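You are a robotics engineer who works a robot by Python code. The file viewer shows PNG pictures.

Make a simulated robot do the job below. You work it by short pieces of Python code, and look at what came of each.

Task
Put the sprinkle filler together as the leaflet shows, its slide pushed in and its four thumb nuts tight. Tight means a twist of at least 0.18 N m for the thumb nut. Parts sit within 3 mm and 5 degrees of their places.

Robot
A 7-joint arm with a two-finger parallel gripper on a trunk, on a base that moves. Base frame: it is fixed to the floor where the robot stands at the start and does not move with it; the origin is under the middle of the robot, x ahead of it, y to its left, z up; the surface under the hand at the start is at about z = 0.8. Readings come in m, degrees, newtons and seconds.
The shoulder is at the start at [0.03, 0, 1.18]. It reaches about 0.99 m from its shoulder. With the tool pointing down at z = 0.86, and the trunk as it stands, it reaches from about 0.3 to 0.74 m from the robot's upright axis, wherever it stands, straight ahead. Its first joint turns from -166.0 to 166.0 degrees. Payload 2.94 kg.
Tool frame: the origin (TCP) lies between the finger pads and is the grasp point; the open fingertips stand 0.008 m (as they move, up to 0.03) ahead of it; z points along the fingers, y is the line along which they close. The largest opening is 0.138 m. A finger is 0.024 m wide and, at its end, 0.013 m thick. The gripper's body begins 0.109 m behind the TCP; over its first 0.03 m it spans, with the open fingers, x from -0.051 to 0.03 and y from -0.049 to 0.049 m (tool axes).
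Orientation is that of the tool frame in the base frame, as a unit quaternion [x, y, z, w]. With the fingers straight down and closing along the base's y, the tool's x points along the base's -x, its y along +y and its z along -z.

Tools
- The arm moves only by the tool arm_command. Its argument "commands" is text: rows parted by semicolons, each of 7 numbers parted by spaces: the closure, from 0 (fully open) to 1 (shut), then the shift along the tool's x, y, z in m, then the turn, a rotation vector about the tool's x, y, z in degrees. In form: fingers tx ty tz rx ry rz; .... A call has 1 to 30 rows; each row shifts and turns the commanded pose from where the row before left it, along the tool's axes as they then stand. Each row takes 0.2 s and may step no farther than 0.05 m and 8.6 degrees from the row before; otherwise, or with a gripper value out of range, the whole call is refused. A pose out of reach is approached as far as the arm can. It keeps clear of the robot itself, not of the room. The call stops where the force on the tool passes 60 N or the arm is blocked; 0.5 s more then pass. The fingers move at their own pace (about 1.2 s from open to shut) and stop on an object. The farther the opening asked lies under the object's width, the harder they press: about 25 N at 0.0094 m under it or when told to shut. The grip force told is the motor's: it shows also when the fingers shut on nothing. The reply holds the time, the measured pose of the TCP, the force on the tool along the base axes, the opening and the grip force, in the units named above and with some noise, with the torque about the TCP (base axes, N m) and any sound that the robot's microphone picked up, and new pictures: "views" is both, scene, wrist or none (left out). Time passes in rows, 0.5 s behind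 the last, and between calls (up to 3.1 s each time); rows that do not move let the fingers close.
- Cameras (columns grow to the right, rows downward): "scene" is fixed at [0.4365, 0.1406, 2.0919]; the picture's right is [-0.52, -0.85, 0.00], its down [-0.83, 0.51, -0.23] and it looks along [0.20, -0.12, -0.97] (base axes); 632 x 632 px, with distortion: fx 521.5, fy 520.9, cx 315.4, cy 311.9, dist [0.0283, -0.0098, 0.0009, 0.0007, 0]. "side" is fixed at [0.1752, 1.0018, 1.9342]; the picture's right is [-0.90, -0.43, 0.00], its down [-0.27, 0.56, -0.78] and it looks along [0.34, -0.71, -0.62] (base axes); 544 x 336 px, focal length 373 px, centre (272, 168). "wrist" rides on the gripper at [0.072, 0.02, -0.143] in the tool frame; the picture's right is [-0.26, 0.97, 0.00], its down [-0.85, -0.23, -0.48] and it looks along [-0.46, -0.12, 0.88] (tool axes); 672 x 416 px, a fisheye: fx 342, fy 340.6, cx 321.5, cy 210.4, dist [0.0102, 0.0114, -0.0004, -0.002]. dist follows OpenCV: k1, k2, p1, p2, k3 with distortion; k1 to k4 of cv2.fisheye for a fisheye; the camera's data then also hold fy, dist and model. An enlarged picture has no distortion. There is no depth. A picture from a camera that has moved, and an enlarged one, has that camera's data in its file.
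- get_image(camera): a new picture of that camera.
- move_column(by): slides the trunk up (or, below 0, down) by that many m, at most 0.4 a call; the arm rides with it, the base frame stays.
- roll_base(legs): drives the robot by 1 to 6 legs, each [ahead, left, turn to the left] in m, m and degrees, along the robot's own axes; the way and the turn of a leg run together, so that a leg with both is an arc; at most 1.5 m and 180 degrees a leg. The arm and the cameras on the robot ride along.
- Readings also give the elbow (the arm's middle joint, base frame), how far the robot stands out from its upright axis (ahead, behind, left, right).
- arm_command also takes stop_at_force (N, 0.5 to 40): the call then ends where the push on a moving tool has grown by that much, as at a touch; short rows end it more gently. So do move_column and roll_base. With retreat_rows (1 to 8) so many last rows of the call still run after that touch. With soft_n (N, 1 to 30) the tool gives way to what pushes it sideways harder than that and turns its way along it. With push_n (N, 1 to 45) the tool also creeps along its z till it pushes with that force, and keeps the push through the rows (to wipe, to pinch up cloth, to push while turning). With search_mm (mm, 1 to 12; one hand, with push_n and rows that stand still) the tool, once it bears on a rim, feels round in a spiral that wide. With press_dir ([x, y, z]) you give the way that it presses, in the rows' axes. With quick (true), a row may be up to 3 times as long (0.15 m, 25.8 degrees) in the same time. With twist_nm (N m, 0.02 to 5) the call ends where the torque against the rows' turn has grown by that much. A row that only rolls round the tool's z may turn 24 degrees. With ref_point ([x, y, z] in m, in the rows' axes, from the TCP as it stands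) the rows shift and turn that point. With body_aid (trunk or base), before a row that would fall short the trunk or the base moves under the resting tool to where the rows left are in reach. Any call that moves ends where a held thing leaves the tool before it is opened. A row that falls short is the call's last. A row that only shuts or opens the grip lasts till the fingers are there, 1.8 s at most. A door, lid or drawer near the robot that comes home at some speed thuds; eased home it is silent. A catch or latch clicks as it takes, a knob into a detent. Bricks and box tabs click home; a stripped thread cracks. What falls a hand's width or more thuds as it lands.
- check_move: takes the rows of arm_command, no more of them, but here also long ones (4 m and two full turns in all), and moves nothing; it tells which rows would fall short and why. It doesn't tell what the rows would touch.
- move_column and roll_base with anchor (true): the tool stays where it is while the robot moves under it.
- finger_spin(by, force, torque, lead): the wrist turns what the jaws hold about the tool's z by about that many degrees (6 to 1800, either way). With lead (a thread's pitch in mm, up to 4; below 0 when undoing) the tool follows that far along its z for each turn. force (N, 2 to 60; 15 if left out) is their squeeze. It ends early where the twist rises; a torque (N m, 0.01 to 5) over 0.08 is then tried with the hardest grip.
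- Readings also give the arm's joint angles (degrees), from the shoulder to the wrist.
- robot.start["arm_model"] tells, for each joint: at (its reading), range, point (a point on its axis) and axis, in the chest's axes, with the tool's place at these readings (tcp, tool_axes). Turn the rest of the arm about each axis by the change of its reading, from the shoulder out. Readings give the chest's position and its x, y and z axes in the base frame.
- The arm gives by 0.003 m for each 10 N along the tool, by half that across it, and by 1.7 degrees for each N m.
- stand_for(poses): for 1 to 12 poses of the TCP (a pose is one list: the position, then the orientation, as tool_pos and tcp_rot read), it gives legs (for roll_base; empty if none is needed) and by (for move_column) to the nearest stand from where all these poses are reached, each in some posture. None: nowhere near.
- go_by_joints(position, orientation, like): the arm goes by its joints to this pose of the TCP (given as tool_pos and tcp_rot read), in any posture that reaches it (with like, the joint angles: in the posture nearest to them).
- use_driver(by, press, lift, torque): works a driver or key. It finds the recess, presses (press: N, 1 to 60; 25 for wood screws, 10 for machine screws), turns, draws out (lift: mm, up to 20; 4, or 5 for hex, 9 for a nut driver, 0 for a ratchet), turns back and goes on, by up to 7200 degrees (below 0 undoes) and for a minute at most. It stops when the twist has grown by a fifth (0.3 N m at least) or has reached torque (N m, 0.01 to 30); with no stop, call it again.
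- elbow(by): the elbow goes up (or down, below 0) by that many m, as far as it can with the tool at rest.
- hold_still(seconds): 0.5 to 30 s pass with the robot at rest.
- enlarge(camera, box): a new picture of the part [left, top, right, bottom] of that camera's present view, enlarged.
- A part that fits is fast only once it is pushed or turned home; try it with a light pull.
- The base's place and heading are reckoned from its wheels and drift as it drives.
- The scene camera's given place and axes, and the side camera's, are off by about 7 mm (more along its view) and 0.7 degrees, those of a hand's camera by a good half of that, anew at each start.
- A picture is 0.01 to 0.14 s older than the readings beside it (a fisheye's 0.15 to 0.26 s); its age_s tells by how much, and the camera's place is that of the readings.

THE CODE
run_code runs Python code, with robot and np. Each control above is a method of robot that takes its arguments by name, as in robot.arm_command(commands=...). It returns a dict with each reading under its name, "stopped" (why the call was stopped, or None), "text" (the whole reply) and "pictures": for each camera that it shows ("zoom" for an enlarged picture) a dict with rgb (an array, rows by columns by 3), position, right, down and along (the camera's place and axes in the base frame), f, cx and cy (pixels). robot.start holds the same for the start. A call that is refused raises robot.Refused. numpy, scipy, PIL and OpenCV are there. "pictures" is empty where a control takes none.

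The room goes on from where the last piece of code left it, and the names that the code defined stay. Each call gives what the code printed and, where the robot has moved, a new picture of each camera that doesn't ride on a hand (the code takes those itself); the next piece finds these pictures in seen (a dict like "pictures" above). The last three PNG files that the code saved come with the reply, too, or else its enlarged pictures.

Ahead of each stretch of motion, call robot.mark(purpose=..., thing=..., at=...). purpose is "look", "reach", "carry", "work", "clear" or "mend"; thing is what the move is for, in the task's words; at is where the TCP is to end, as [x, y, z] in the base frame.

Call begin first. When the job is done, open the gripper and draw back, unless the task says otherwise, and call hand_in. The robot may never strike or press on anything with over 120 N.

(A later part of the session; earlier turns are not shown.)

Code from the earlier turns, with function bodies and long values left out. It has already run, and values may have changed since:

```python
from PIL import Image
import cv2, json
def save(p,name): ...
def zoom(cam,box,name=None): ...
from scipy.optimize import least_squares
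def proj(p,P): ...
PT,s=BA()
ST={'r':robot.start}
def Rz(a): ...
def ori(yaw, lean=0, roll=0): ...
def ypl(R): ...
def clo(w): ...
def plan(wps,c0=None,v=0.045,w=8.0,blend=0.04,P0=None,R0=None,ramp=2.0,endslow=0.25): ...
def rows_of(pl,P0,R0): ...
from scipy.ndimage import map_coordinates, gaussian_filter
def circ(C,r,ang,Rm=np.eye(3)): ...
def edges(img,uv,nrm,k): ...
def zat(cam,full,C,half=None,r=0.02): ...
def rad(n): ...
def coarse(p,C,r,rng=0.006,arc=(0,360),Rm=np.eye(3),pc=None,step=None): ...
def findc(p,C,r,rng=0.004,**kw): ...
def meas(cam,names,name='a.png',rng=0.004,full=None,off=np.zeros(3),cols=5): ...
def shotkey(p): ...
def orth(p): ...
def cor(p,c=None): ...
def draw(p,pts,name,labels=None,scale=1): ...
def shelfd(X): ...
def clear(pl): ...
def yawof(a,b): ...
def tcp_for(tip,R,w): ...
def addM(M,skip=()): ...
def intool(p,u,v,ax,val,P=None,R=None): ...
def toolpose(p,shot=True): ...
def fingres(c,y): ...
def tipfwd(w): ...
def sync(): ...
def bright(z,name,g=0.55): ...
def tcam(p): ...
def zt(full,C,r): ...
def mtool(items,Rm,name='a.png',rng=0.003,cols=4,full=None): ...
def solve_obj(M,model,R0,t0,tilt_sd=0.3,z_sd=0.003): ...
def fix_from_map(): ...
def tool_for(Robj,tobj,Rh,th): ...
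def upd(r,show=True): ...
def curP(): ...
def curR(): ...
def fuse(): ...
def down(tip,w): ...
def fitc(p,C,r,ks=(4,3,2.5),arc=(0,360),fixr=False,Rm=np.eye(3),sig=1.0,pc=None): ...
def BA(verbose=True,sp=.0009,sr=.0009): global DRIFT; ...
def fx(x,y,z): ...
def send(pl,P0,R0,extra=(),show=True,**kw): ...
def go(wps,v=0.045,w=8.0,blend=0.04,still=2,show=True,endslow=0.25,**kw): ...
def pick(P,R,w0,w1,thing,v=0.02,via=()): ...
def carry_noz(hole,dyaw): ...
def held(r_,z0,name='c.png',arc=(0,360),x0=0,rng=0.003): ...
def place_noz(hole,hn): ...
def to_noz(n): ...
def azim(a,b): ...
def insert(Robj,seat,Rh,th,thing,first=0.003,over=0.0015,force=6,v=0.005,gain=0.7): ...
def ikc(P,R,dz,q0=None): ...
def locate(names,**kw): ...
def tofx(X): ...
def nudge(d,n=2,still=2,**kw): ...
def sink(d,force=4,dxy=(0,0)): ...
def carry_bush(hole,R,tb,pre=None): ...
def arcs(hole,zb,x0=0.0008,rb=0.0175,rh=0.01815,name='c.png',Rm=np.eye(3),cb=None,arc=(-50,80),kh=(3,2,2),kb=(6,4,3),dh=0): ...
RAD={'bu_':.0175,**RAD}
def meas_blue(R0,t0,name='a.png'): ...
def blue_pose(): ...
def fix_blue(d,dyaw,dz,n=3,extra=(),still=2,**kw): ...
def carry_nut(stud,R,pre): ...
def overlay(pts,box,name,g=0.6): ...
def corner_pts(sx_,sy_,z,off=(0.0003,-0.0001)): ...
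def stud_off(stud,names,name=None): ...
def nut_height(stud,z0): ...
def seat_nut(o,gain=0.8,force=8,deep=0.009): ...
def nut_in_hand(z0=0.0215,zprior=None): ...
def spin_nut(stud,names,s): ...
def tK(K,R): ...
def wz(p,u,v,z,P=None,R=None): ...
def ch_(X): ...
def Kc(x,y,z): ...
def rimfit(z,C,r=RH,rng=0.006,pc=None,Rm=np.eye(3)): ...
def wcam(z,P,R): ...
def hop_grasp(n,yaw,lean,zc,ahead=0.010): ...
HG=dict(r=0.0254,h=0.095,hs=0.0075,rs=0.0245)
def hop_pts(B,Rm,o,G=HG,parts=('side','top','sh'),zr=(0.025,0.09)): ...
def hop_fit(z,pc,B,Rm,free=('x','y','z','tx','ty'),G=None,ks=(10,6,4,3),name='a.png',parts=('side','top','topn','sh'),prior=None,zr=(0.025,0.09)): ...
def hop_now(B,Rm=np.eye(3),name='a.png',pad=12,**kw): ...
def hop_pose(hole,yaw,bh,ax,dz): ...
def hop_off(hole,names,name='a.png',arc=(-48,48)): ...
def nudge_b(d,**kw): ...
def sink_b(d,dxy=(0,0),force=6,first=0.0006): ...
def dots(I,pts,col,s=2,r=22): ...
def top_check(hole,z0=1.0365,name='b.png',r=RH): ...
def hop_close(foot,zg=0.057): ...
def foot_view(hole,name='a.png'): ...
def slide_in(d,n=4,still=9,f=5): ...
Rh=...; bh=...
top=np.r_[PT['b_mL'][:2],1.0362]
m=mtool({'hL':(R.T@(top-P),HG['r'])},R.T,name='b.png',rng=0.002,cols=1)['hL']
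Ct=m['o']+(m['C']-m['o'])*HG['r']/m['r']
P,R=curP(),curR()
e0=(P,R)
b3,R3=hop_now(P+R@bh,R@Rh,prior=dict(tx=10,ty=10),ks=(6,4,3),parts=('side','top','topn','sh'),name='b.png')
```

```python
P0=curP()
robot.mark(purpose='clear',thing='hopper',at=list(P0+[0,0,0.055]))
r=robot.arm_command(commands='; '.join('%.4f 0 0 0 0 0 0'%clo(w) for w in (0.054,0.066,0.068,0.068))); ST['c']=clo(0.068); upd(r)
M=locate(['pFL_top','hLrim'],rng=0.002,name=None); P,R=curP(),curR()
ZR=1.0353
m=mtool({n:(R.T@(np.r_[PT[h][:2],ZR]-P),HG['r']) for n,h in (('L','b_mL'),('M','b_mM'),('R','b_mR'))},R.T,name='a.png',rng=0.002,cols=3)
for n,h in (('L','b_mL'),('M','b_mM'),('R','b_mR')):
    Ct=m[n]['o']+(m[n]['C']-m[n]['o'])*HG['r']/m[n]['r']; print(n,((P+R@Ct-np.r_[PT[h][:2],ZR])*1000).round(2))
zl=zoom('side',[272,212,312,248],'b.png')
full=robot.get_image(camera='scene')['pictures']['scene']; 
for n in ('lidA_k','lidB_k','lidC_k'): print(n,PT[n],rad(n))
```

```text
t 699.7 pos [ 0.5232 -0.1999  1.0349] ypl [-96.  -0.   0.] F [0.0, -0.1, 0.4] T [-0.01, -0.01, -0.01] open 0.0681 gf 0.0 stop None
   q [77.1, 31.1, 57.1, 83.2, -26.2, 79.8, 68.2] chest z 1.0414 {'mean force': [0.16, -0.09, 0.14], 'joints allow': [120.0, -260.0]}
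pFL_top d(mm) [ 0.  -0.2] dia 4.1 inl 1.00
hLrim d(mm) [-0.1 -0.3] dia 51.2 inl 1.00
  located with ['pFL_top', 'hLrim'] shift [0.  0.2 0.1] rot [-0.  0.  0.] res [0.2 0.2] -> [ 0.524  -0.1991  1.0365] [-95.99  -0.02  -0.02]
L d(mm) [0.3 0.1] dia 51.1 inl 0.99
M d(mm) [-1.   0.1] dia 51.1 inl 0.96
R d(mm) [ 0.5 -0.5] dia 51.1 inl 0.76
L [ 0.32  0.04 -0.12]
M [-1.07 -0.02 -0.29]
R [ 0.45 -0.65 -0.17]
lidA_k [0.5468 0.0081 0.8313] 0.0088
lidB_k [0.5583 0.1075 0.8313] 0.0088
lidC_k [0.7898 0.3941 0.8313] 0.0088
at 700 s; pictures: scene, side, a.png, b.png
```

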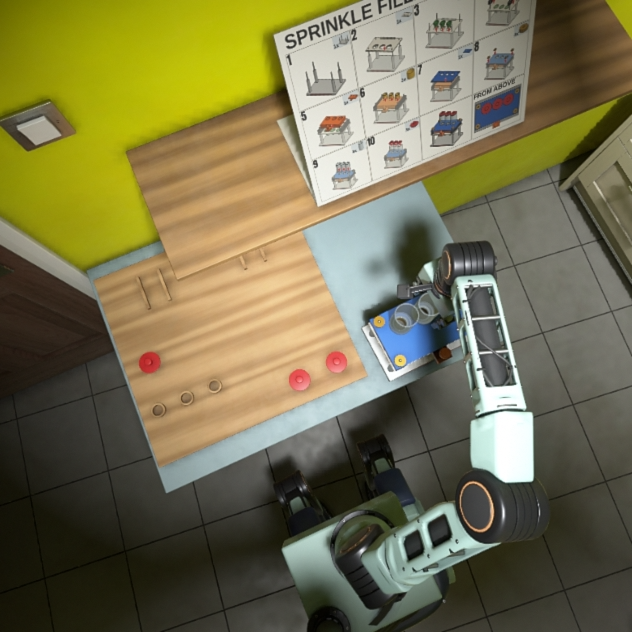

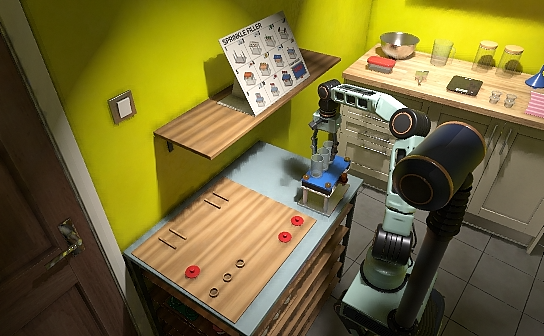

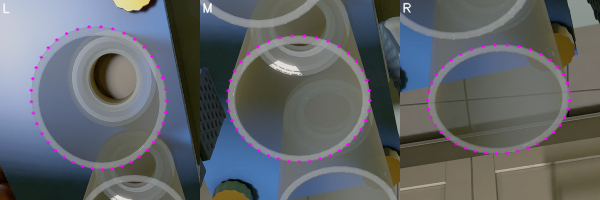

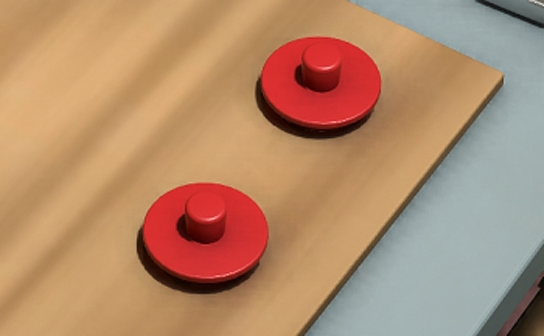

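```python
for n,h in (('L','b_mL'),('M','b_mM'),('R','b_mR')):
    PT['h%srim'%n]=P+R@(m[n]['o']+(m[n]['C']-m[n]['o'])*HG['r']/m[n]['r']); RAD['h%srim'%n]=HG['r']
P0=curP(); Rg=ori(-90); W=0.036
Ph=down(PT['lidA_k']+[0,0,0.008],W)
wps=[(P0+[0,0,0.06],ST['Rc'],clo(0.068)),(np.array([0.535,-0.045,1.085]),ori(-93),clo(0.055)),(Ph+[0,0,0.06],Rg,clo(W)),(Ph,Rg,clo(W))]
pl,Pq,Rq=plan(wps,R0=ST['Rc'],blend=0.025); print(np.round([p+r_[:,2]*0.029 for p,r_,_ in pl],3))
ck=robot.check_move(commands='; '.join(rows_of(pl,Pq,Rq))); print(ck['text'])
if 'every row' in ck['text']:
    robot.mark(purpose='reach',thing='lid',at=list(Ph-[0,0,0.019]))
    r=go(wps,blend=0.025)
    full=fuse(); P,R=curP(),curR(); save(full,'c.png')
    ml=mtool({'knob':(R.T@(PT['lidA_k']-P),0.0088),'lid':(R.T@(np.r_[PT['lidA_k'][:2],0.817]-P),0.0263)},R.T,name='a.png',rng=0.003,cols=2,full=full)
    z=zt(full,R.T@(np.r_[PT['lidA_k'][:2],0.82]-P),0.024); save(z,'b.png'); ZLA=(z,P,R)
```

```text
[[ 0.524 -0.199  1.025]
 [ 0.524 -0.196  1.057]
 [ 0.527 -0.163  1.065]
 [ 0.53  -0.12   1.062]
 [ 0.533 -0.076  1.058]
 [ 0.536 -0.042  1.043]
 [ 0.539 -0.027  1.003]
 [ 0.542 -0.013  0.962]
 [ 0.545  0.001  0.921]
 [ 0.547  0.008  0.878]
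 [ 0.547  0.008  0.851]
 [ 0.547  0.008  0.84 ]]
every row is in reach
t 702.6 pos [0.5459 0.0068 0.8641] ypl [-89.51   0.08  -0.08] F [-0.7, -0.6, -0.4] T [-0.03, 0.06, 0.04] open 0.0361 gf 0.0 stop None
   q [61.6, 27.8, 54.5, 119.4, -31.0, 47.9, 92.5] chest z 1.0415 {'mean force': [0.26, -0.05, -0.54], 'joints allow': [100.0, -300.0]}
knob d(mm) [-0.7 -0.1] dia 17.9 inl 0.72
lid d(mm) [-0.4 -0.1] dia 52.6 inl 0.61
at 703 s; pictures: scene, side, c.png, a.png, b.png
```

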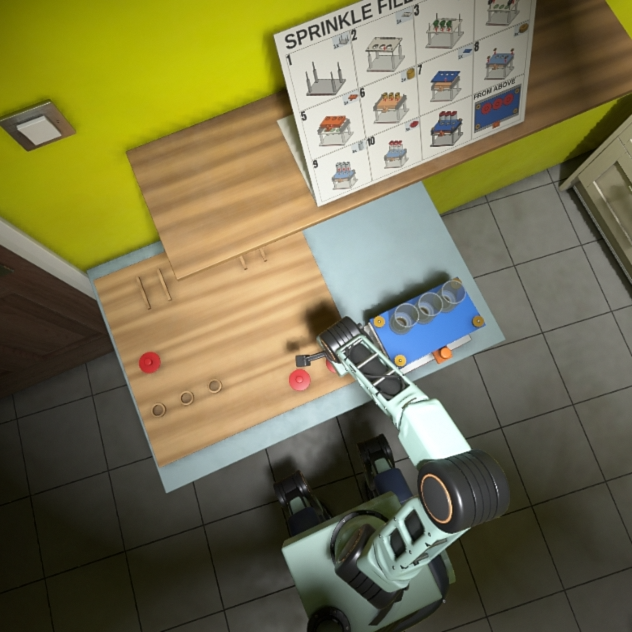

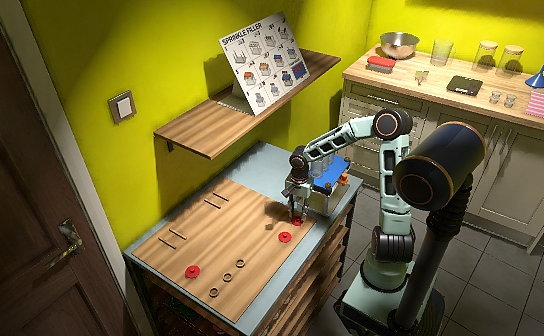

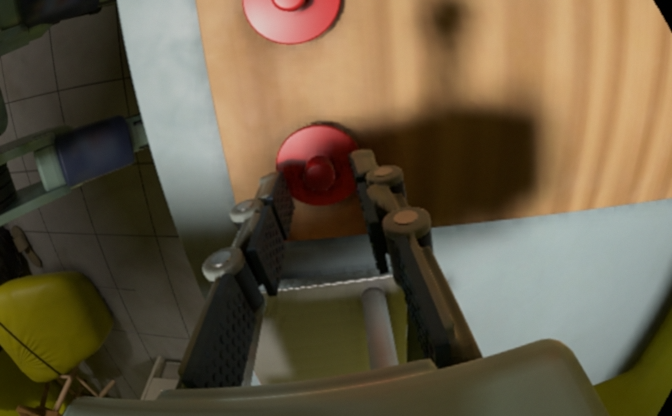

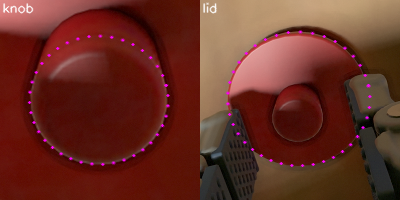

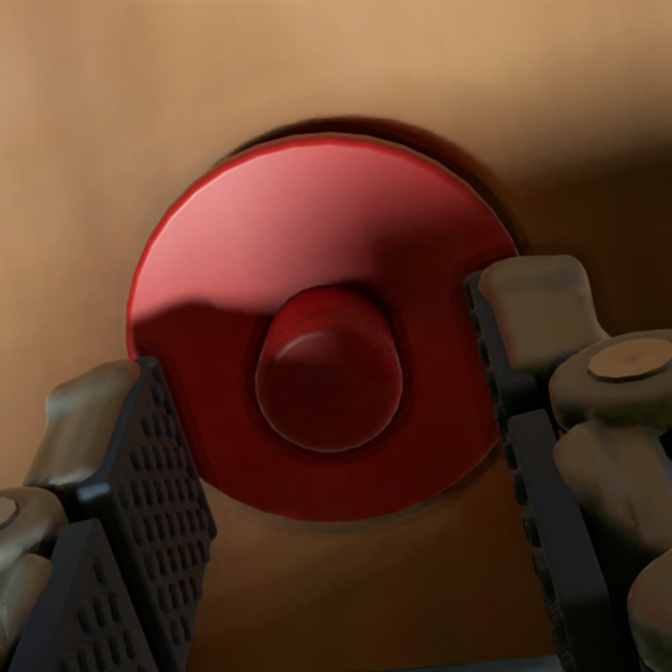

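```python
def lid_pick(ml,w0=0.030,zg=0.0207):
    k=ml['knob']['C']; P,R=curP(),curR(); print('knob in tool',k)
    Pg=P+R@(k-[0,0,zg]); Rc=ST['Rc']
    pl,P0,R0=plan([(Pg,Rc,clo(w0))],v=0.008,R0=Rc)
    r=send(pl,P0,R0,['%.4f 0 0 0 0 0 0'%clo(w0)]+['%.4f 0 0 0 0 0 0'%clo(w) for w in (0.018,0.007,0.007,0.007)]); return r
def lid_in_hand(z0=0.0207,name='b.png'):
    full=robot.get_image(camera='wrist')['pictures']['wrist']; C=np.array([0,0,z0+0.0145]); z=zt(full,C,0.024); pc=tcam(z)
    C1=coarse(z,C,0.0263,0.003,arc=(-50,85),Rm=np.eye(3),pc=pc)
    fn=fitc(z,C1,0.0263,ks=(5,3,2),arc=(-50,85),fixr=True,pc=pc); ff=fitc(z,fn['C'],0.0263,ks=(6,4,3),arc=(178,212),fixr=True,pc=pc)
    im=(255*(z['rgb']/255.)**0.6).astype(np.uint8)
    for q in fn['ring']: cv2.circle(im,tuple(np.round(q*16).astype(int)),20,(0,255,255),-1,cv2.LINE_AA,4)
    for q in proj(pc,circ(np.r_[fn['C'][:2],z0+0.0008],0.0088,np.linspace(0,6.28,30))): cv2.circle(im,tuple(np.round(q*16).astype(int)),16,(0,255,0),-1,cv2.LINE_AA,4)
    Image.fromarray(im).save(name); print('  lid near arc',fn['C'],'inl %.2f'%fn['inl']); ST['z']=z; return fn['C']
P,R=curP(),curR(); z,_,_=ZLA; pc=tcam(z)
for zz in (0.8145,0.816,0.8175):
    f=fitc(z,R.T@(np.r_[PT['lidA_k'][:2]+[-0.0006,-0.0001],zz]-P),0.0263,ks=(5,3,2),arc=(40,175),pc=pc,Rm=R.T,fixr=True); print(zz,'near arc',P+R@f['C'],f['inl'])
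f=fitc(z,R.T@(np.r_[PT['lidA_k'][:2]+[-0.0006,-0.0001],0.8175]-P),0.0263,ks=(5,3,2),arc=(250,320),pc=pc,Rm=R.T,fixr=True); print('far arc .8175',P+R@f['C'],f['inl'])
f=fitc(z,R.T@(np.r_[PT['lidA_k'][:2]+[-0.0006,-0.0001],0.818]-P),0.0088,ks=(5,3,2),arc=(50,165),pc=pc,Rm=R.T,fixr=True); print('knob base .818',P+R@f['C'],f['inl'])
f=fitc(z,ml['knob']['C'],0.0088,ks=(4,3,2),arc=(200,375),pc=pc,Rm=R.T); print('knob top far',P+R@f['C'],f['r'],f['inl'])
r=lid_pick(ml)
cl=lid_in_hand()
```

```text
0.8145 near arc [0.5461 0.0075 0.8145] 0.8888888888888888
0.816 near arc [0.5463 0.0078 0.816 ] 0.9027777777777778
0.8175 near arc [0.5465 0.0082 0.8175] 0.8055555555555556
far arc .8175 [0.5464 0.0083 0.8175] 0.8472222222222222
knob base .818 [0.5464 0.007  0.818 ] 0.8055555555555556
knob top far [0.546  0.0079 0.8313] 0.008925441037823766 0.9722222222222222
knob in tool [ 0.0015 -0.0004  0.0339]
t 705.0 pos [0.5452 0.0075 0.8521] ypl [-89.51   0.08  -0.08] F [-0.2, -0.3, -0.3] T [0.04, 0.0, 0.01] open 0.0172 gf 24.0 stop None
   q [60.0, 28.9, 52.8, 120.2, -32.4, 46.1, 93.9] chest z 1.0415 {'mean force': [0.13, 0.2, 0.08], 'joints allow': [160.0, -300.0]}
  lid near arc [-0.0001  0.      0.0352] inl 0.69
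at 705 s; pictures: scene, side, b.png
```

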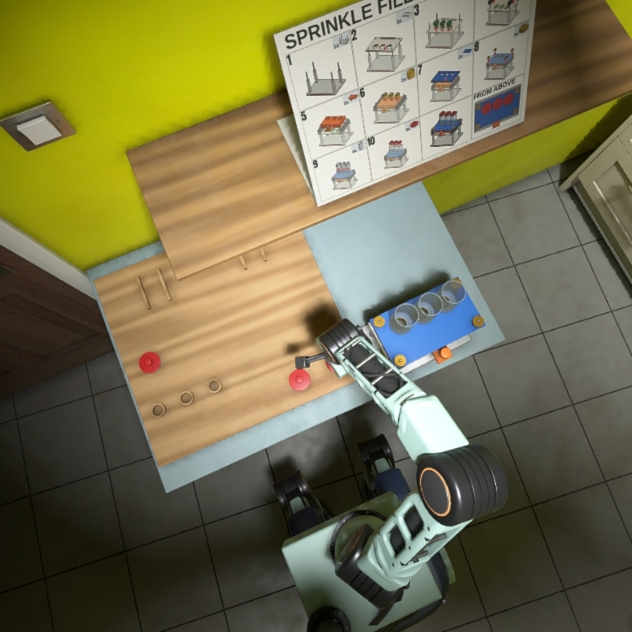

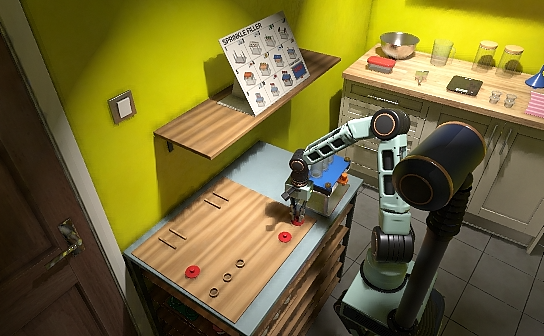

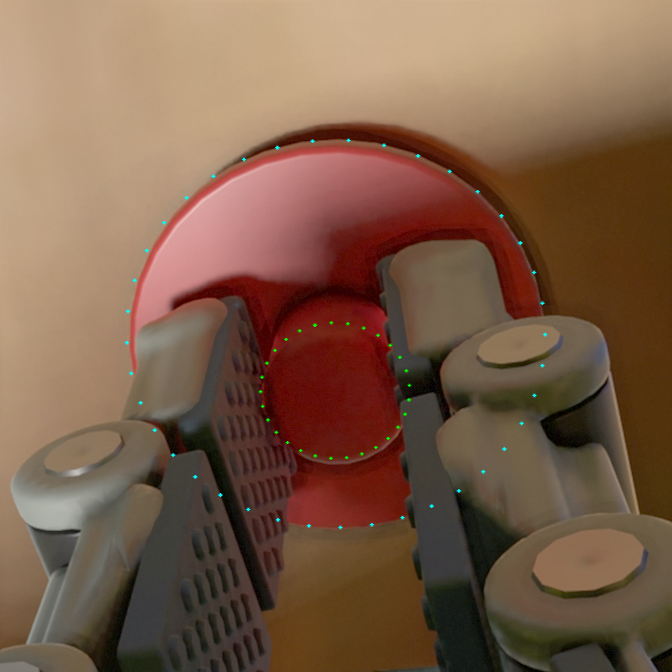

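```python
def lid_carry(rim,via,cl,zp=0.0446,hover=0.009,yaw=-95.7,lift=0.05):
    c=ST['c']; P0=curP(); Rp=ori(yaw); Ph=PT[rim]+[0,0,hover]-Rp@np.r_[cl[:2],zp]
    wps=[(P0+[0,0,lift],ST['Rc'],c)]+[(np.r_[v[:2],Ph[2]+v[2]],ori(v[3]),c) for v in via]+[(Ph+[0,0,0.022],Rp,c),(Ph,Rp,c)]
    pl,Pq,Rq=plan(wps,R0=ST['Rc'],v=0.045,blend=0.025); print(np.round([p+r_[:,2]*zp for p,r_,_ in pl],3))
    ck=robot.check_move(commands='; '.join(rows_of(pl,Pq,Rq))); print(ck['text'])
    if 'every row' not in ck['text']: return None
    robot.mark(purpose='carry',thing='lid',at=list(Ph-[0,0,hover+0.007]))
    return go(wps,v=0.045,blend=0.025)
def lid_off(rim,names,cl,zp=0.0446,name='a.png'):
    M=locate(names,rng=0.003,name=name); P,R=curP(),curR(); d=P+R@np.r_[cl[:2],zp]-PT[rim]; print('plug - rim',(d*1000).round(1),'ypl',ypl(R).round(2)); return d
r=lid_carry('hRrim',[(0.53,-0.06,0.018,-93)],cl)
if r:
    cl2=lid_in_hand(); save(robot.get_image(camera='wrist')['pictures']['wrist'],'c.png')
    d=lid_off('hRrim',['hLrim','hMrim','pFL_top','pFR_top'],cl2)
```

```text
[[ 0.545  0.007  0.825]
 [ 0.545  0.005  0.859]
 [ 0.542 -0.007  0.901]
 [ 0.539 -0.021  0.942]
 [ 0.536 -0.034  0.984]
 [ 0.533 -0.048  1.025]
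 [ 0.53  -0.067  1.058]
 [ 0.527 -0.108  1.063]
 [ 0.525 -0.152  1.064]
 [ 0.523 -0.195  1.065]
 [ 0.521 -0.239  1.066]
 [ 0.52  -0.255  1.055]
 [ 0.52  -0.255  1.044]]
every row is in reach
t 708.1 pos [ 0.5184 -0.2543  1.0903] ypl [-95.59  -0.01   0.16] F [0.7, 0.0, -0.3] T [0.0, 0.01, -0.03] open 0.0172 gf 23.7 stop None
   q [72.9, 36.1, 54.4, 64.9, -28.5, 91.8, 61.6] chest z 1.0419 {'mean force': [0.03, -0.38, -0.39], 'joints allow': [120.0, -250.0]}
  lid near arc [-0.0003  0.0002  0.0352] inl 0.69
hMrim d(mm) [-0.2  0.2] dia 50.9 inl 0.99
pFR_top d(mm) [0.1 0.4] dia 4.0 inl 0.75
  located with ['hMrim', 'pFR_top'] shift [ 0.2 -0.1  0.4] rot [-0.01  0.01 -0.  ] res [0.3 0.4] -> [ 0.5192 -0.2534  1.091 ] [-95.6   -0.05   0.18]
plug - rim [-0.3  1.6 11.3] ypl [-95.6   -0.05   0.18]
at 708 s; pictures: scene, side, b.png, c.png, a.png
```

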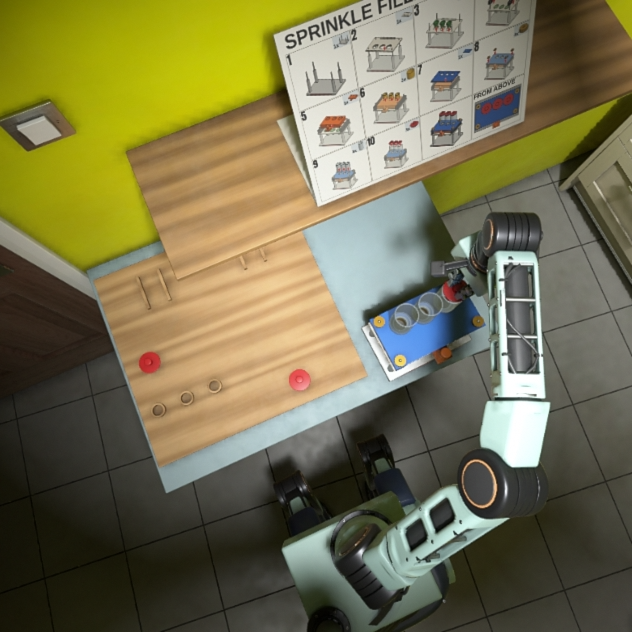

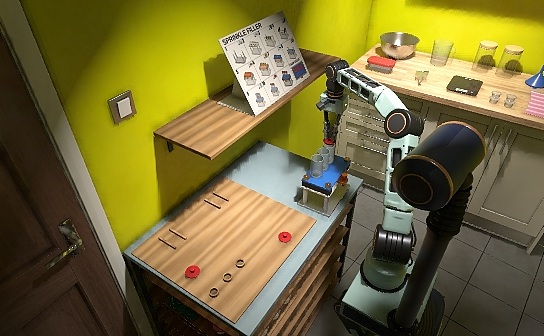

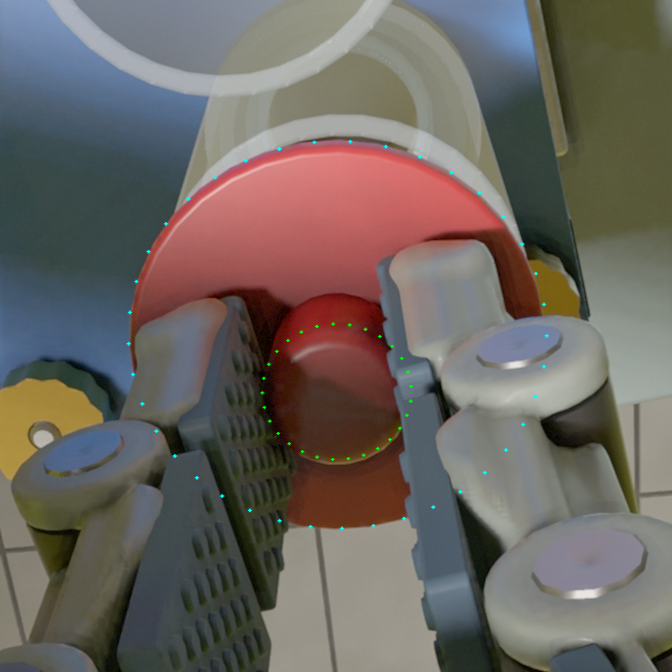

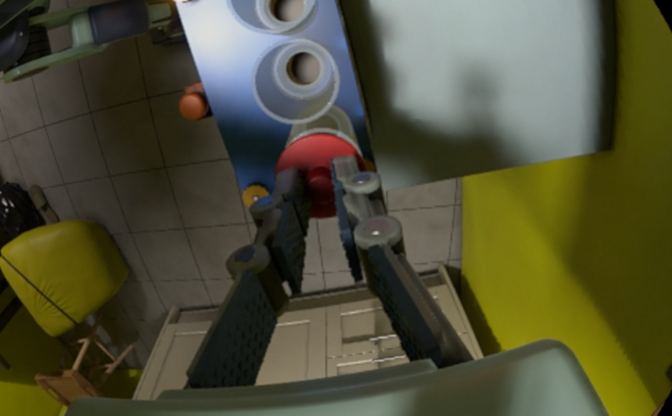

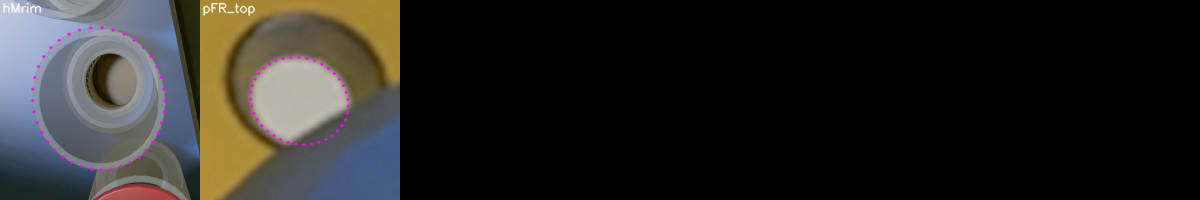

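```python
def rim_arc(rim,arc=(-28,58),name='a.png'):
    P,R=curP(),curR(); full=robot.get_image(camera='wrist')['pictures']['wrist']; C=R.T@(PT[rim]-P); z=zt(full,C,0.026); pc=tcam(z)
    f=fitc(z,C,HG['r']-0.0001,ks=(4,3,2),arc=arc,fixr=True,pc=pc)
    im=(255*(z['rgb']/255.)**0.8).astype(np.uint8)
    for q in f['ring']: cv2.circle(im,tuple(np.round(q*16).astype(int)),20,(255,0,255),-1,cv2.LINE_AA,4)
    Image.fromarray(im).save(name); X=P+R@f['C']; print('  rim by arc - map',((X-PT[rim])*1000).round(2),'inl %.2f'%f['inl']); return X
Xr=rim_arc('hRrim')
def lid_fit(cl,name='b.png'):
    z=ST['z']; pc=tcam(z); img=gaussian_filter(np.sqrt(z['rgb'].astype(float)),(1.2,1.2,0)); C=np.array(cl); r=0.0263
    an=np.radians(np.linspace(-62,85,60)); af=np.radians(np.linspace(180,208,16))
    def pts(x,e=0): 
        c=C+[x[0]*1e-3,x[1]*1e-3,0]; return np.vstack([circ(c+[0,0,0.0007],r+x[2]*1e-3,an+e),circ(c-[0,0,0.0003],r+x[2]*1e-3,af+e)])
    x=np.zeros(3)
    for k in (7,5,3):
        uv=proj(pc,pts(x)); tg=proj(pc,pts(x,1e-3))-uv; tg/=np.linalg.norm(tg,axis=1)[:,None]; n=np.stack([tg[:,1],-tg[:,0]],1)
        d,g=edges(img,uv,n,k); E=uv+d[:,None]*n
        s=least_squares(lambda x:((proj(pc,pts(x))-E)*n).sum(1),x,loss='cauchy',f_scale=1.0); x=s.x
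    im=(255*(z['rgb']/255.)**0.7).astype(np.uint8)
    for q in proj(pc,pts(x)): cv2.circle(im,tuple(np.round(q*16).astype(int)),16,(0,255,255),-1,cv2.LINE_AA,4)
    Image.fromarray(im).save(name); c=C+[x[0]*1e-3,x[1]*1e-3,0]; print('  lid centre',(c*1000).round(2),'dia %.2f'%(2*(26.3+x[2])),'inl',(np.abs(s.fun)<1.2).mean().round(2)); return c
cl3=lid_fit(cl2)
P,R=curP(),curR(); print('plug - rim (arc)',((P+R@np.r_[cl3[:2],0.0446]-Xr)*1000).round(2))
```

```text
rim by arc - map [-0.09  0.03 -0.  ] inl 1.00
  lid centre [-0.3   0.15 35.2 ] dia 52.23 inl 0.86
plug - rim (arc) [-0.24  1.61 11.28]
at 708 s; pictures: a.png, b.png
```

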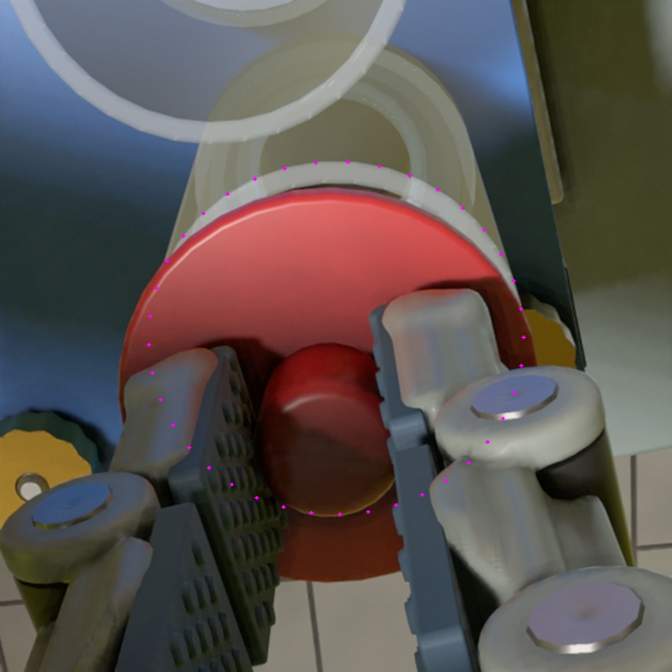

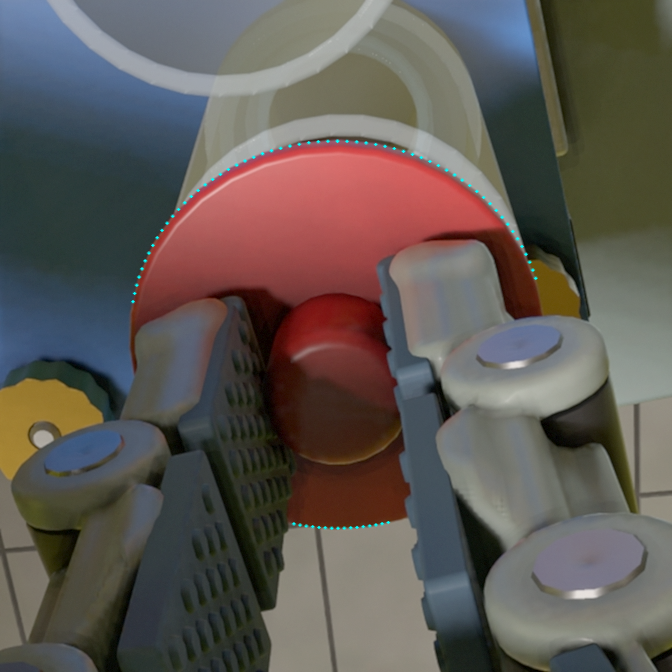

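```python
cl=cl3
nudge_b([0.0,-0.0007,-0.0072],n=3)
d=lid_off('hRrim',['hMrim','pFR_top'],cl)
```

```text
t 709.2 pos [ 0.5197 -0.2539  1.0836] ypl [-95.59  -0.01   0.16] F [-0.7, -0.4, -0.3] T [0.0, -0.01, 0.0] open 0.0172 gf 24.2 stop None
   q [74.1, 36.7, 56.2, 66.1, -29.6, 91.1, 62.5] chest z 1.042 {'mean force': [0.13, 0.24, 0.04], 'joints allow': [120.0, -250.0]}
hMrim d(mm) [-0.6 -0.8] dia 51.2 inl 0.99
pFR_top d(mm) [-1.3  1. ] dia 3.0 inl 0.39
  located with ['hMrim'] shift [ 0.5  0.8 -0.1] rot [ 0. -0. -0.] res [0.2] -> [ 0.5199 -0.2531  1.0844] [-95.62  -0.03   0.18]
plug - rim [0.4 1.9 4.7] ypl [-95.62  -0.03   0.18]
at 709 s; pictures: scene, side, a.png
```

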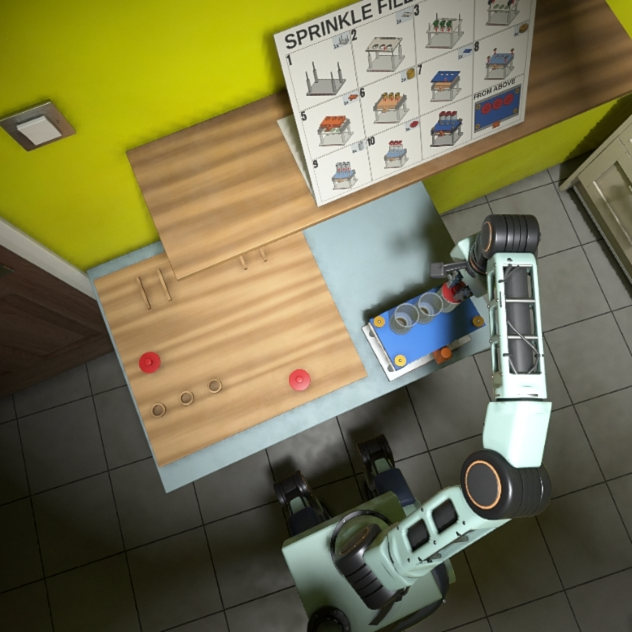

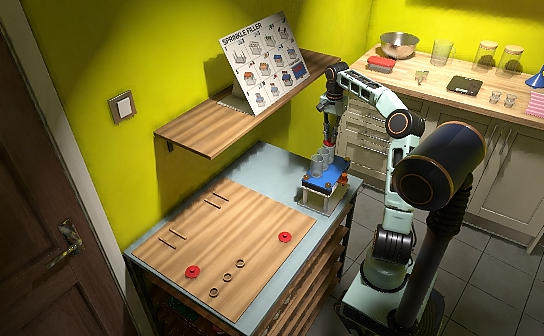

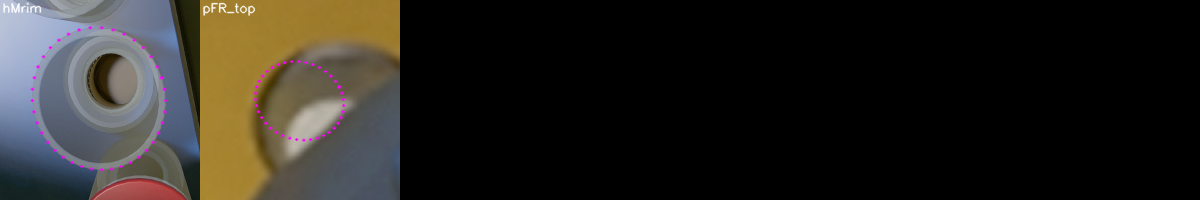

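```python
nudge_b([-0.0003,-0.0014,-0.0025],n=2)
d=lid_off('hRrim',['hMrim'],cl)
```

```text
t 710.1 pos [ 0.5184 -0.2557  1.0814] ypl [-95.51  -0.01   0.16] F [0.7, -0.7, 0.5] T [-0.01, 0.01, 0.03] open 0.0172 gf 24.0 stop None
   q [74.0, 37.0, 56.0, 66.1, -29.8, 90.8, 62.4] chest z 1.0419 {'mean force': [0.0, -0.11, 0.2], 'joints allow': [120.0, -250.0]}
hMrim d(mm) [-0.9 -0.2] dia 51.1 inl 0.96
  located with ['hMrim'] shift [ 0.8  0.2 -0.1] rot [ 0. -0. -0.] res [0.2] -> [ 0.52   -0.255   1.0816] [-95.61  -0.06   0.17]
plug - rim [0.5 0.  1.9] ypl [-95.61  -0.06   0.17]
at 710 s; pictures: scene, side, a.png
```

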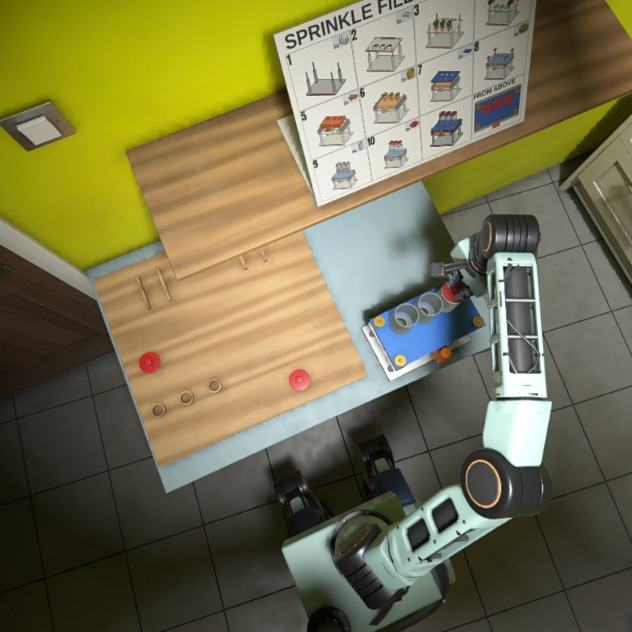

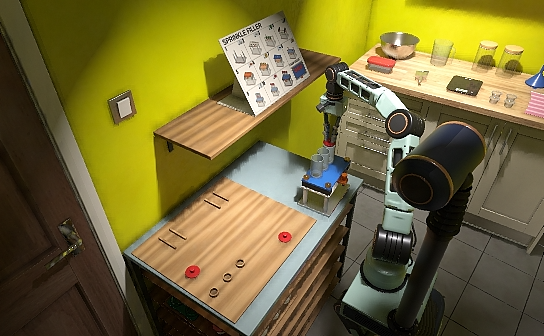

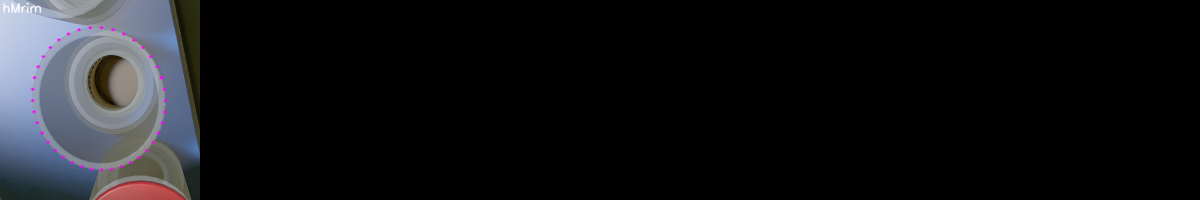

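```python
r=slide_in((-0.0004,0.0001),n=2,still=7,f=4)
d=lid_off('hRrim',['hMrim'],cl); e0=ST['est']; cl2=lid_in_hand(); cl3=lid_fit(cl2)
zs=zoom('side',[308,128,352,172],'c.png')
```

```text
t 712.1 pos [ 0.5191 -0.2563  1.0738] ypl [-95.51   0.08   0.08] F [0.5, 0.4, 4.8] T [-0.02, 0.03, -0.01] open 0.0172 gf 24.1 stop None
   q [74.3, 36.9, 55.8, 67.5, -29.7, 89.5, 62.6] chest z 1.042 {'mean force': [0.17, -0.06, 2.69], 'joints allow': [120.0, -250.0]}
  sank mm 7.8
hMrim d(mm) [ 0.7 -0.5] dia 51.3 inl 0.93
  located with ['hMrim'] shift [-0.6  0.5  0. ] rot [0. 0. 0.] res [0.2] -> [ 0.5197 -0.2549  1.0745] [-95.6    0.02   0.14]
plug - rim [ 0.1  0.1 -5.2] ypl [-95.6    0.02   0.14]
  lid near arc [-0.0015  0.0002  0.0352] inl 0.61
  lid centre [-1.32  0.33 35.2 ] dia 52.20 inl 0.63
at 712 s; pictures: scene, side, a.png, b.png, c.png
```

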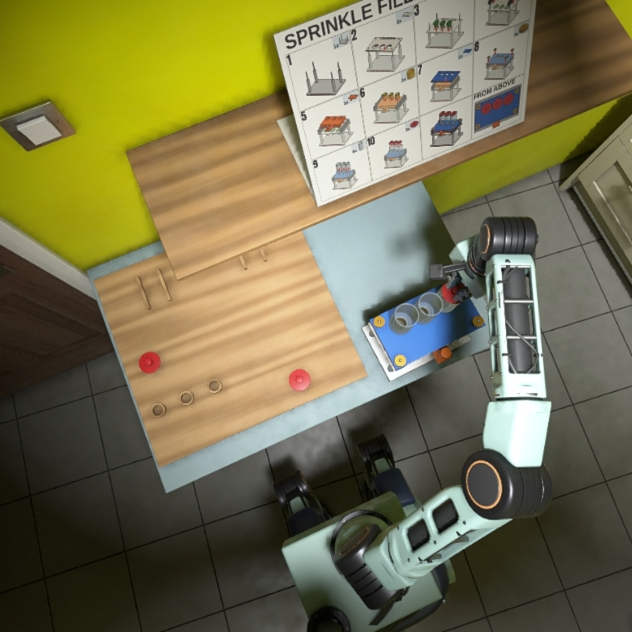

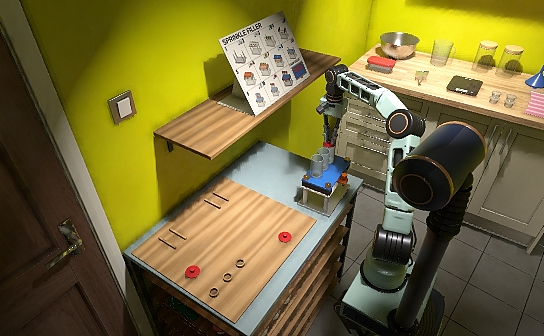

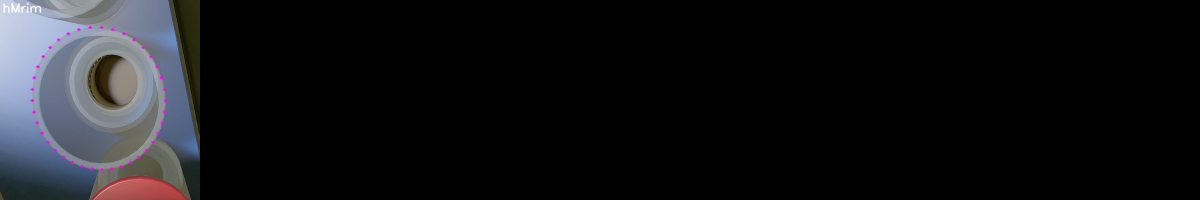

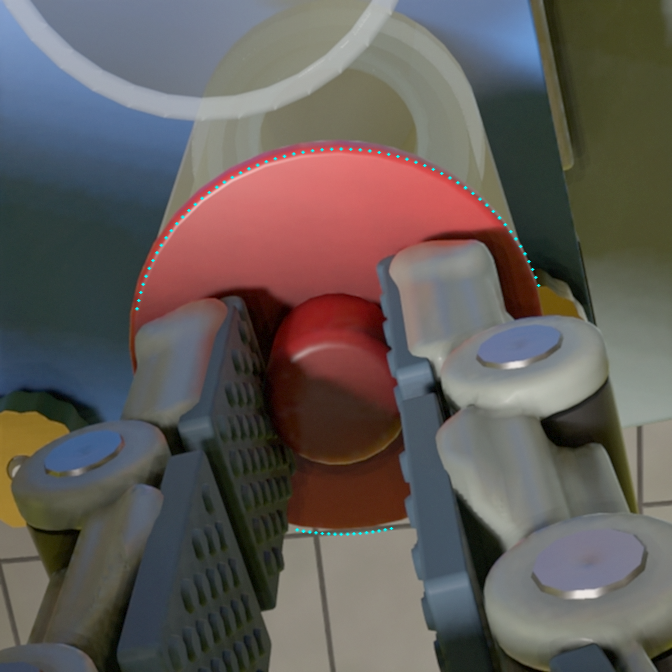

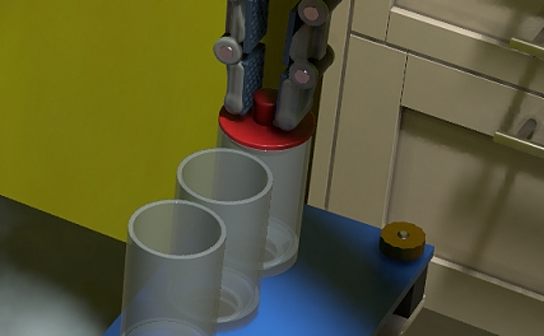

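```python
def lid_next(lid,via,yaw,W=0.036,hover=0.012):
    P0=curP(); robot.mark(purpose='clear',thing='lid',at=list(P0+[0,0,0.035]))
    r=robot.arm_command(commands='; '.join('%.4f 0 0 0 0 0 0'%clo(w) for w in (0.022,0.032))); ST['c']=clo(0.032); upd(r)
    Rg=ori(yaw); Ph=down(PT[lid]+[0,0,hover],W)
    wps=[(P0+[0,0,0.04],ST['Rc'],clo(W))]+[(np.array(v[:3]),ori(v[3]),clo(W)) for v in via]+[(Ph+[0,0,0.05],Rg,clo(W)),(Ph,Rg,clo(W))]
    pl,Pq,Rq=plan(wps,R0=ST['Rc'],blend=0.025); print(np.round([p+r_[:,2]*0.029 for p,r_,_ in pl],3))
    ck=robot.check_move(commands='; '.join(rows_of(pl,Pq,Rq))); print(ck['text'])
    if 'every row' not in ck['text']: return None
    robot.mark(purpose='reach',thing='lid',at=list(Ph-[0,0,hover+0.009]))
    r=go(wps,blend=0.025)
    full=fuse(); P,R=curP(),curR()
    return mtool({'knob':(R.T@(PT[lid]-P),0.0088),'lid':(R.T@(np.r_[PT[lid][:2],0.817]-P),0.0263)},R.T,name='a.png',rng=0.003,cols=2,full=full)
ml=lid_next('lidB_k',[(0.535,-0.05,1.105,-90)],-80)
zs=zoom('side',[300,128,356,184],'c.png')
```

```text
t 713.5 pos [ 0.5191 -0.2562  1.0738] ypl [-95.51  -0.01   0.16] F [0.7, -0.7, -0.4] T [0.02, 0.01, -0.01] open 0.0319 gf 0.0 stop None
   q [74.3, 36.9, 55.8, 67.5, -29.6, 89.5, 62.5] chest z 1.0419 {'mean force': [-0.2, -0.11, 0.08], 'joints allow': [120.0, -250.0]}
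[[ 0.519 -0.256  1.063]
 [ 0.521 -0.242  1.084]
 [ 0.524 -0.198  1.083]
 [ 0.527 -0.153  1.081]
 [ 0.531 -0.109  1.079]
 [ 0.534 -0.065  1.076]
 [ 0.538 -0.031  1.054]
 [ 0.542 -0.001  1.02 ]
 [ 0.546  0.028  0.987]
 [ 0.551  0.057  0.953]
 [ 0.555  0.086  0.919]
 [ 0.558  0.106  0.883]
 [ 0.558  0.108  0.855]
 [ 0.558  0.108  0.844]]
every row is in reach
t 716.8 pos [0.5572 0.1093 0.8738] ypl [-80.18  -0.07   0.09] F [0.1, 0.8, -1.3] T [0.01, 0.0, 0.0] open 0.036 gf 0.1 stop None
   q [51.6, 25.1, 58.7, 122.8, -29.4, 47.4, 97.1] chest z 1.0415 {'mean force': [0.03, -0.31, 0.05], 'joints allow': [90.0, -300.0]}
knob d(mm) [-1.4 -0.8] dia 18.0 inl 0.78
lid d(mm) [-1.2 -0.6] dia 52.8 inl 0.47
at 717 s; pictures: scene, side, a.png, c.png
```

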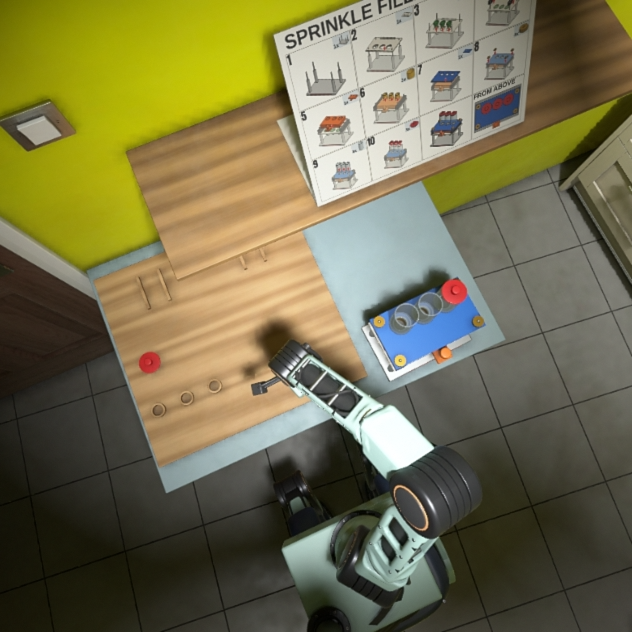

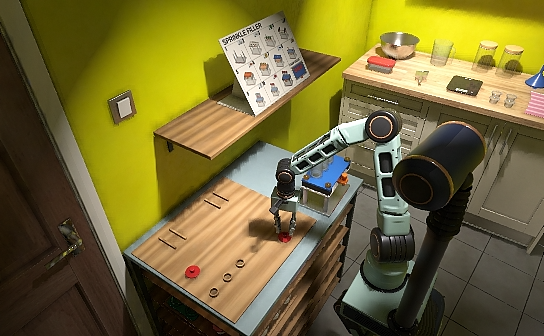

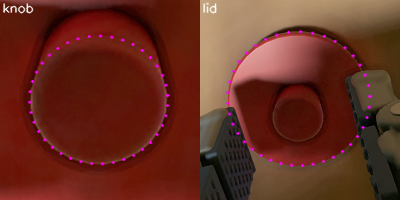

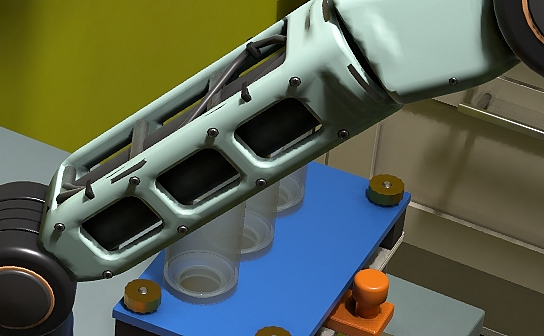

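```python
r=lid_pick(ml); zp=curP()[2]-0.8075; print('zp',zp)
cl=lid_in_hand(z0=zp-0.0239)
if 0.015<r['opening']<0.02:
    r=lid_carry('hMrim',[(0.53,-0.045,0.018,-92)],np.array([cl[0],0.0001,0]),zp=zp,hover=0.007)
    if r:
        cl2=lid_in_hand(z0=zp-0.0239); cl=lid_fit(cl2)
        d=lid_off('hMrim',['hLrim','pFL_top','pBL_top'],cl,zp=zp); Xr=rim_arc('hMrim',name='c.png')
```

```text
knob in tool [-0.0029 -0.0011  0.0432]
t 719.5 pos [0.559  0.1069 0.8507] ypl [-80.02  -0.15   0.18] F [0.2, -0.1, -0.5] T [0.0, -0.02, -0.01] open 0.0173 gf 23.7 stop None
   q [48.5, 27.7, 54.9, 123.5, -32.7, 44.5, 99.2] chest z 1.0415 {'mean force': [0.09, -0.1, 0.06], 'joints allow': [160.0, -300.0]}
zp 0.043200000000000016
  lid near arc [ 0.0011 -0.      0.0338] inl 0.74
[[ 0.559  0.107  0.825]
 [ 0.558  0.102  0.858]
 [ 0.554  0.08   0.894]
 [ 0.549  0.054  0.929]
 [ 0.544  0.028  0.963]
 [ 0.539  0.002  0.998]
 [ 0.534 -0.024  1.033]
 [ 0.53  -0.055  1.058]
 [ 0.528 -0.098  1.061]
 [ 0.526 -0.141  1.062]
 [ 0.524 -0.185  1.064]
 [ 0.524 -0.201  1.053]
 [ 0.524 -0.201  1.042]]
every row is in reach
t 722.6 pos [ 0.5214 -0.2027  1.0822] ypl [-95.59   0.16   0.01] F [0.7, -0.6, -0.2] T [-0.02, -0.01, -0.03] open 0.0173 gf 23.6 stop None
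   q [76.3, 29.8, 57.5, 76.7, -25.0, 86.4, 66.1] chest z 1.0414 {'mean force': [0.4, -0.47, -0.84], 'joints allow': [120.0, -260.0]}
  lid near arc [ 0.0009 -0.0002  0.0338] inl 0.50
  lid centre [ 0.76 -0.08 33.8 ] dia 52.55 inl 0.68
hLrim d(mm) [-0.4 -0.6] dia 50.9 inl 0.97
pFL_top d(mm) [-0.2 -0.8] dia 4.0 inl 1.00
  located with ['hLrim', 'pFL_top'] shift [0.4 0.6 0.3] rot [ 0.01  0.01 -0.  ] res [0.3 0.4] -> [ 0.5223 -0.2013  1.0835] [-95.61   0.19  -0.02]
plug - rim [-1.6 -0.9  5.3] ypl [-95.61   0.19  -0.02]
  rim by arc - map [-0.08  0.2  -0.  ] inl 1.00
at 723 s; pictures: scene, side, b.png, a.png, c.png
```

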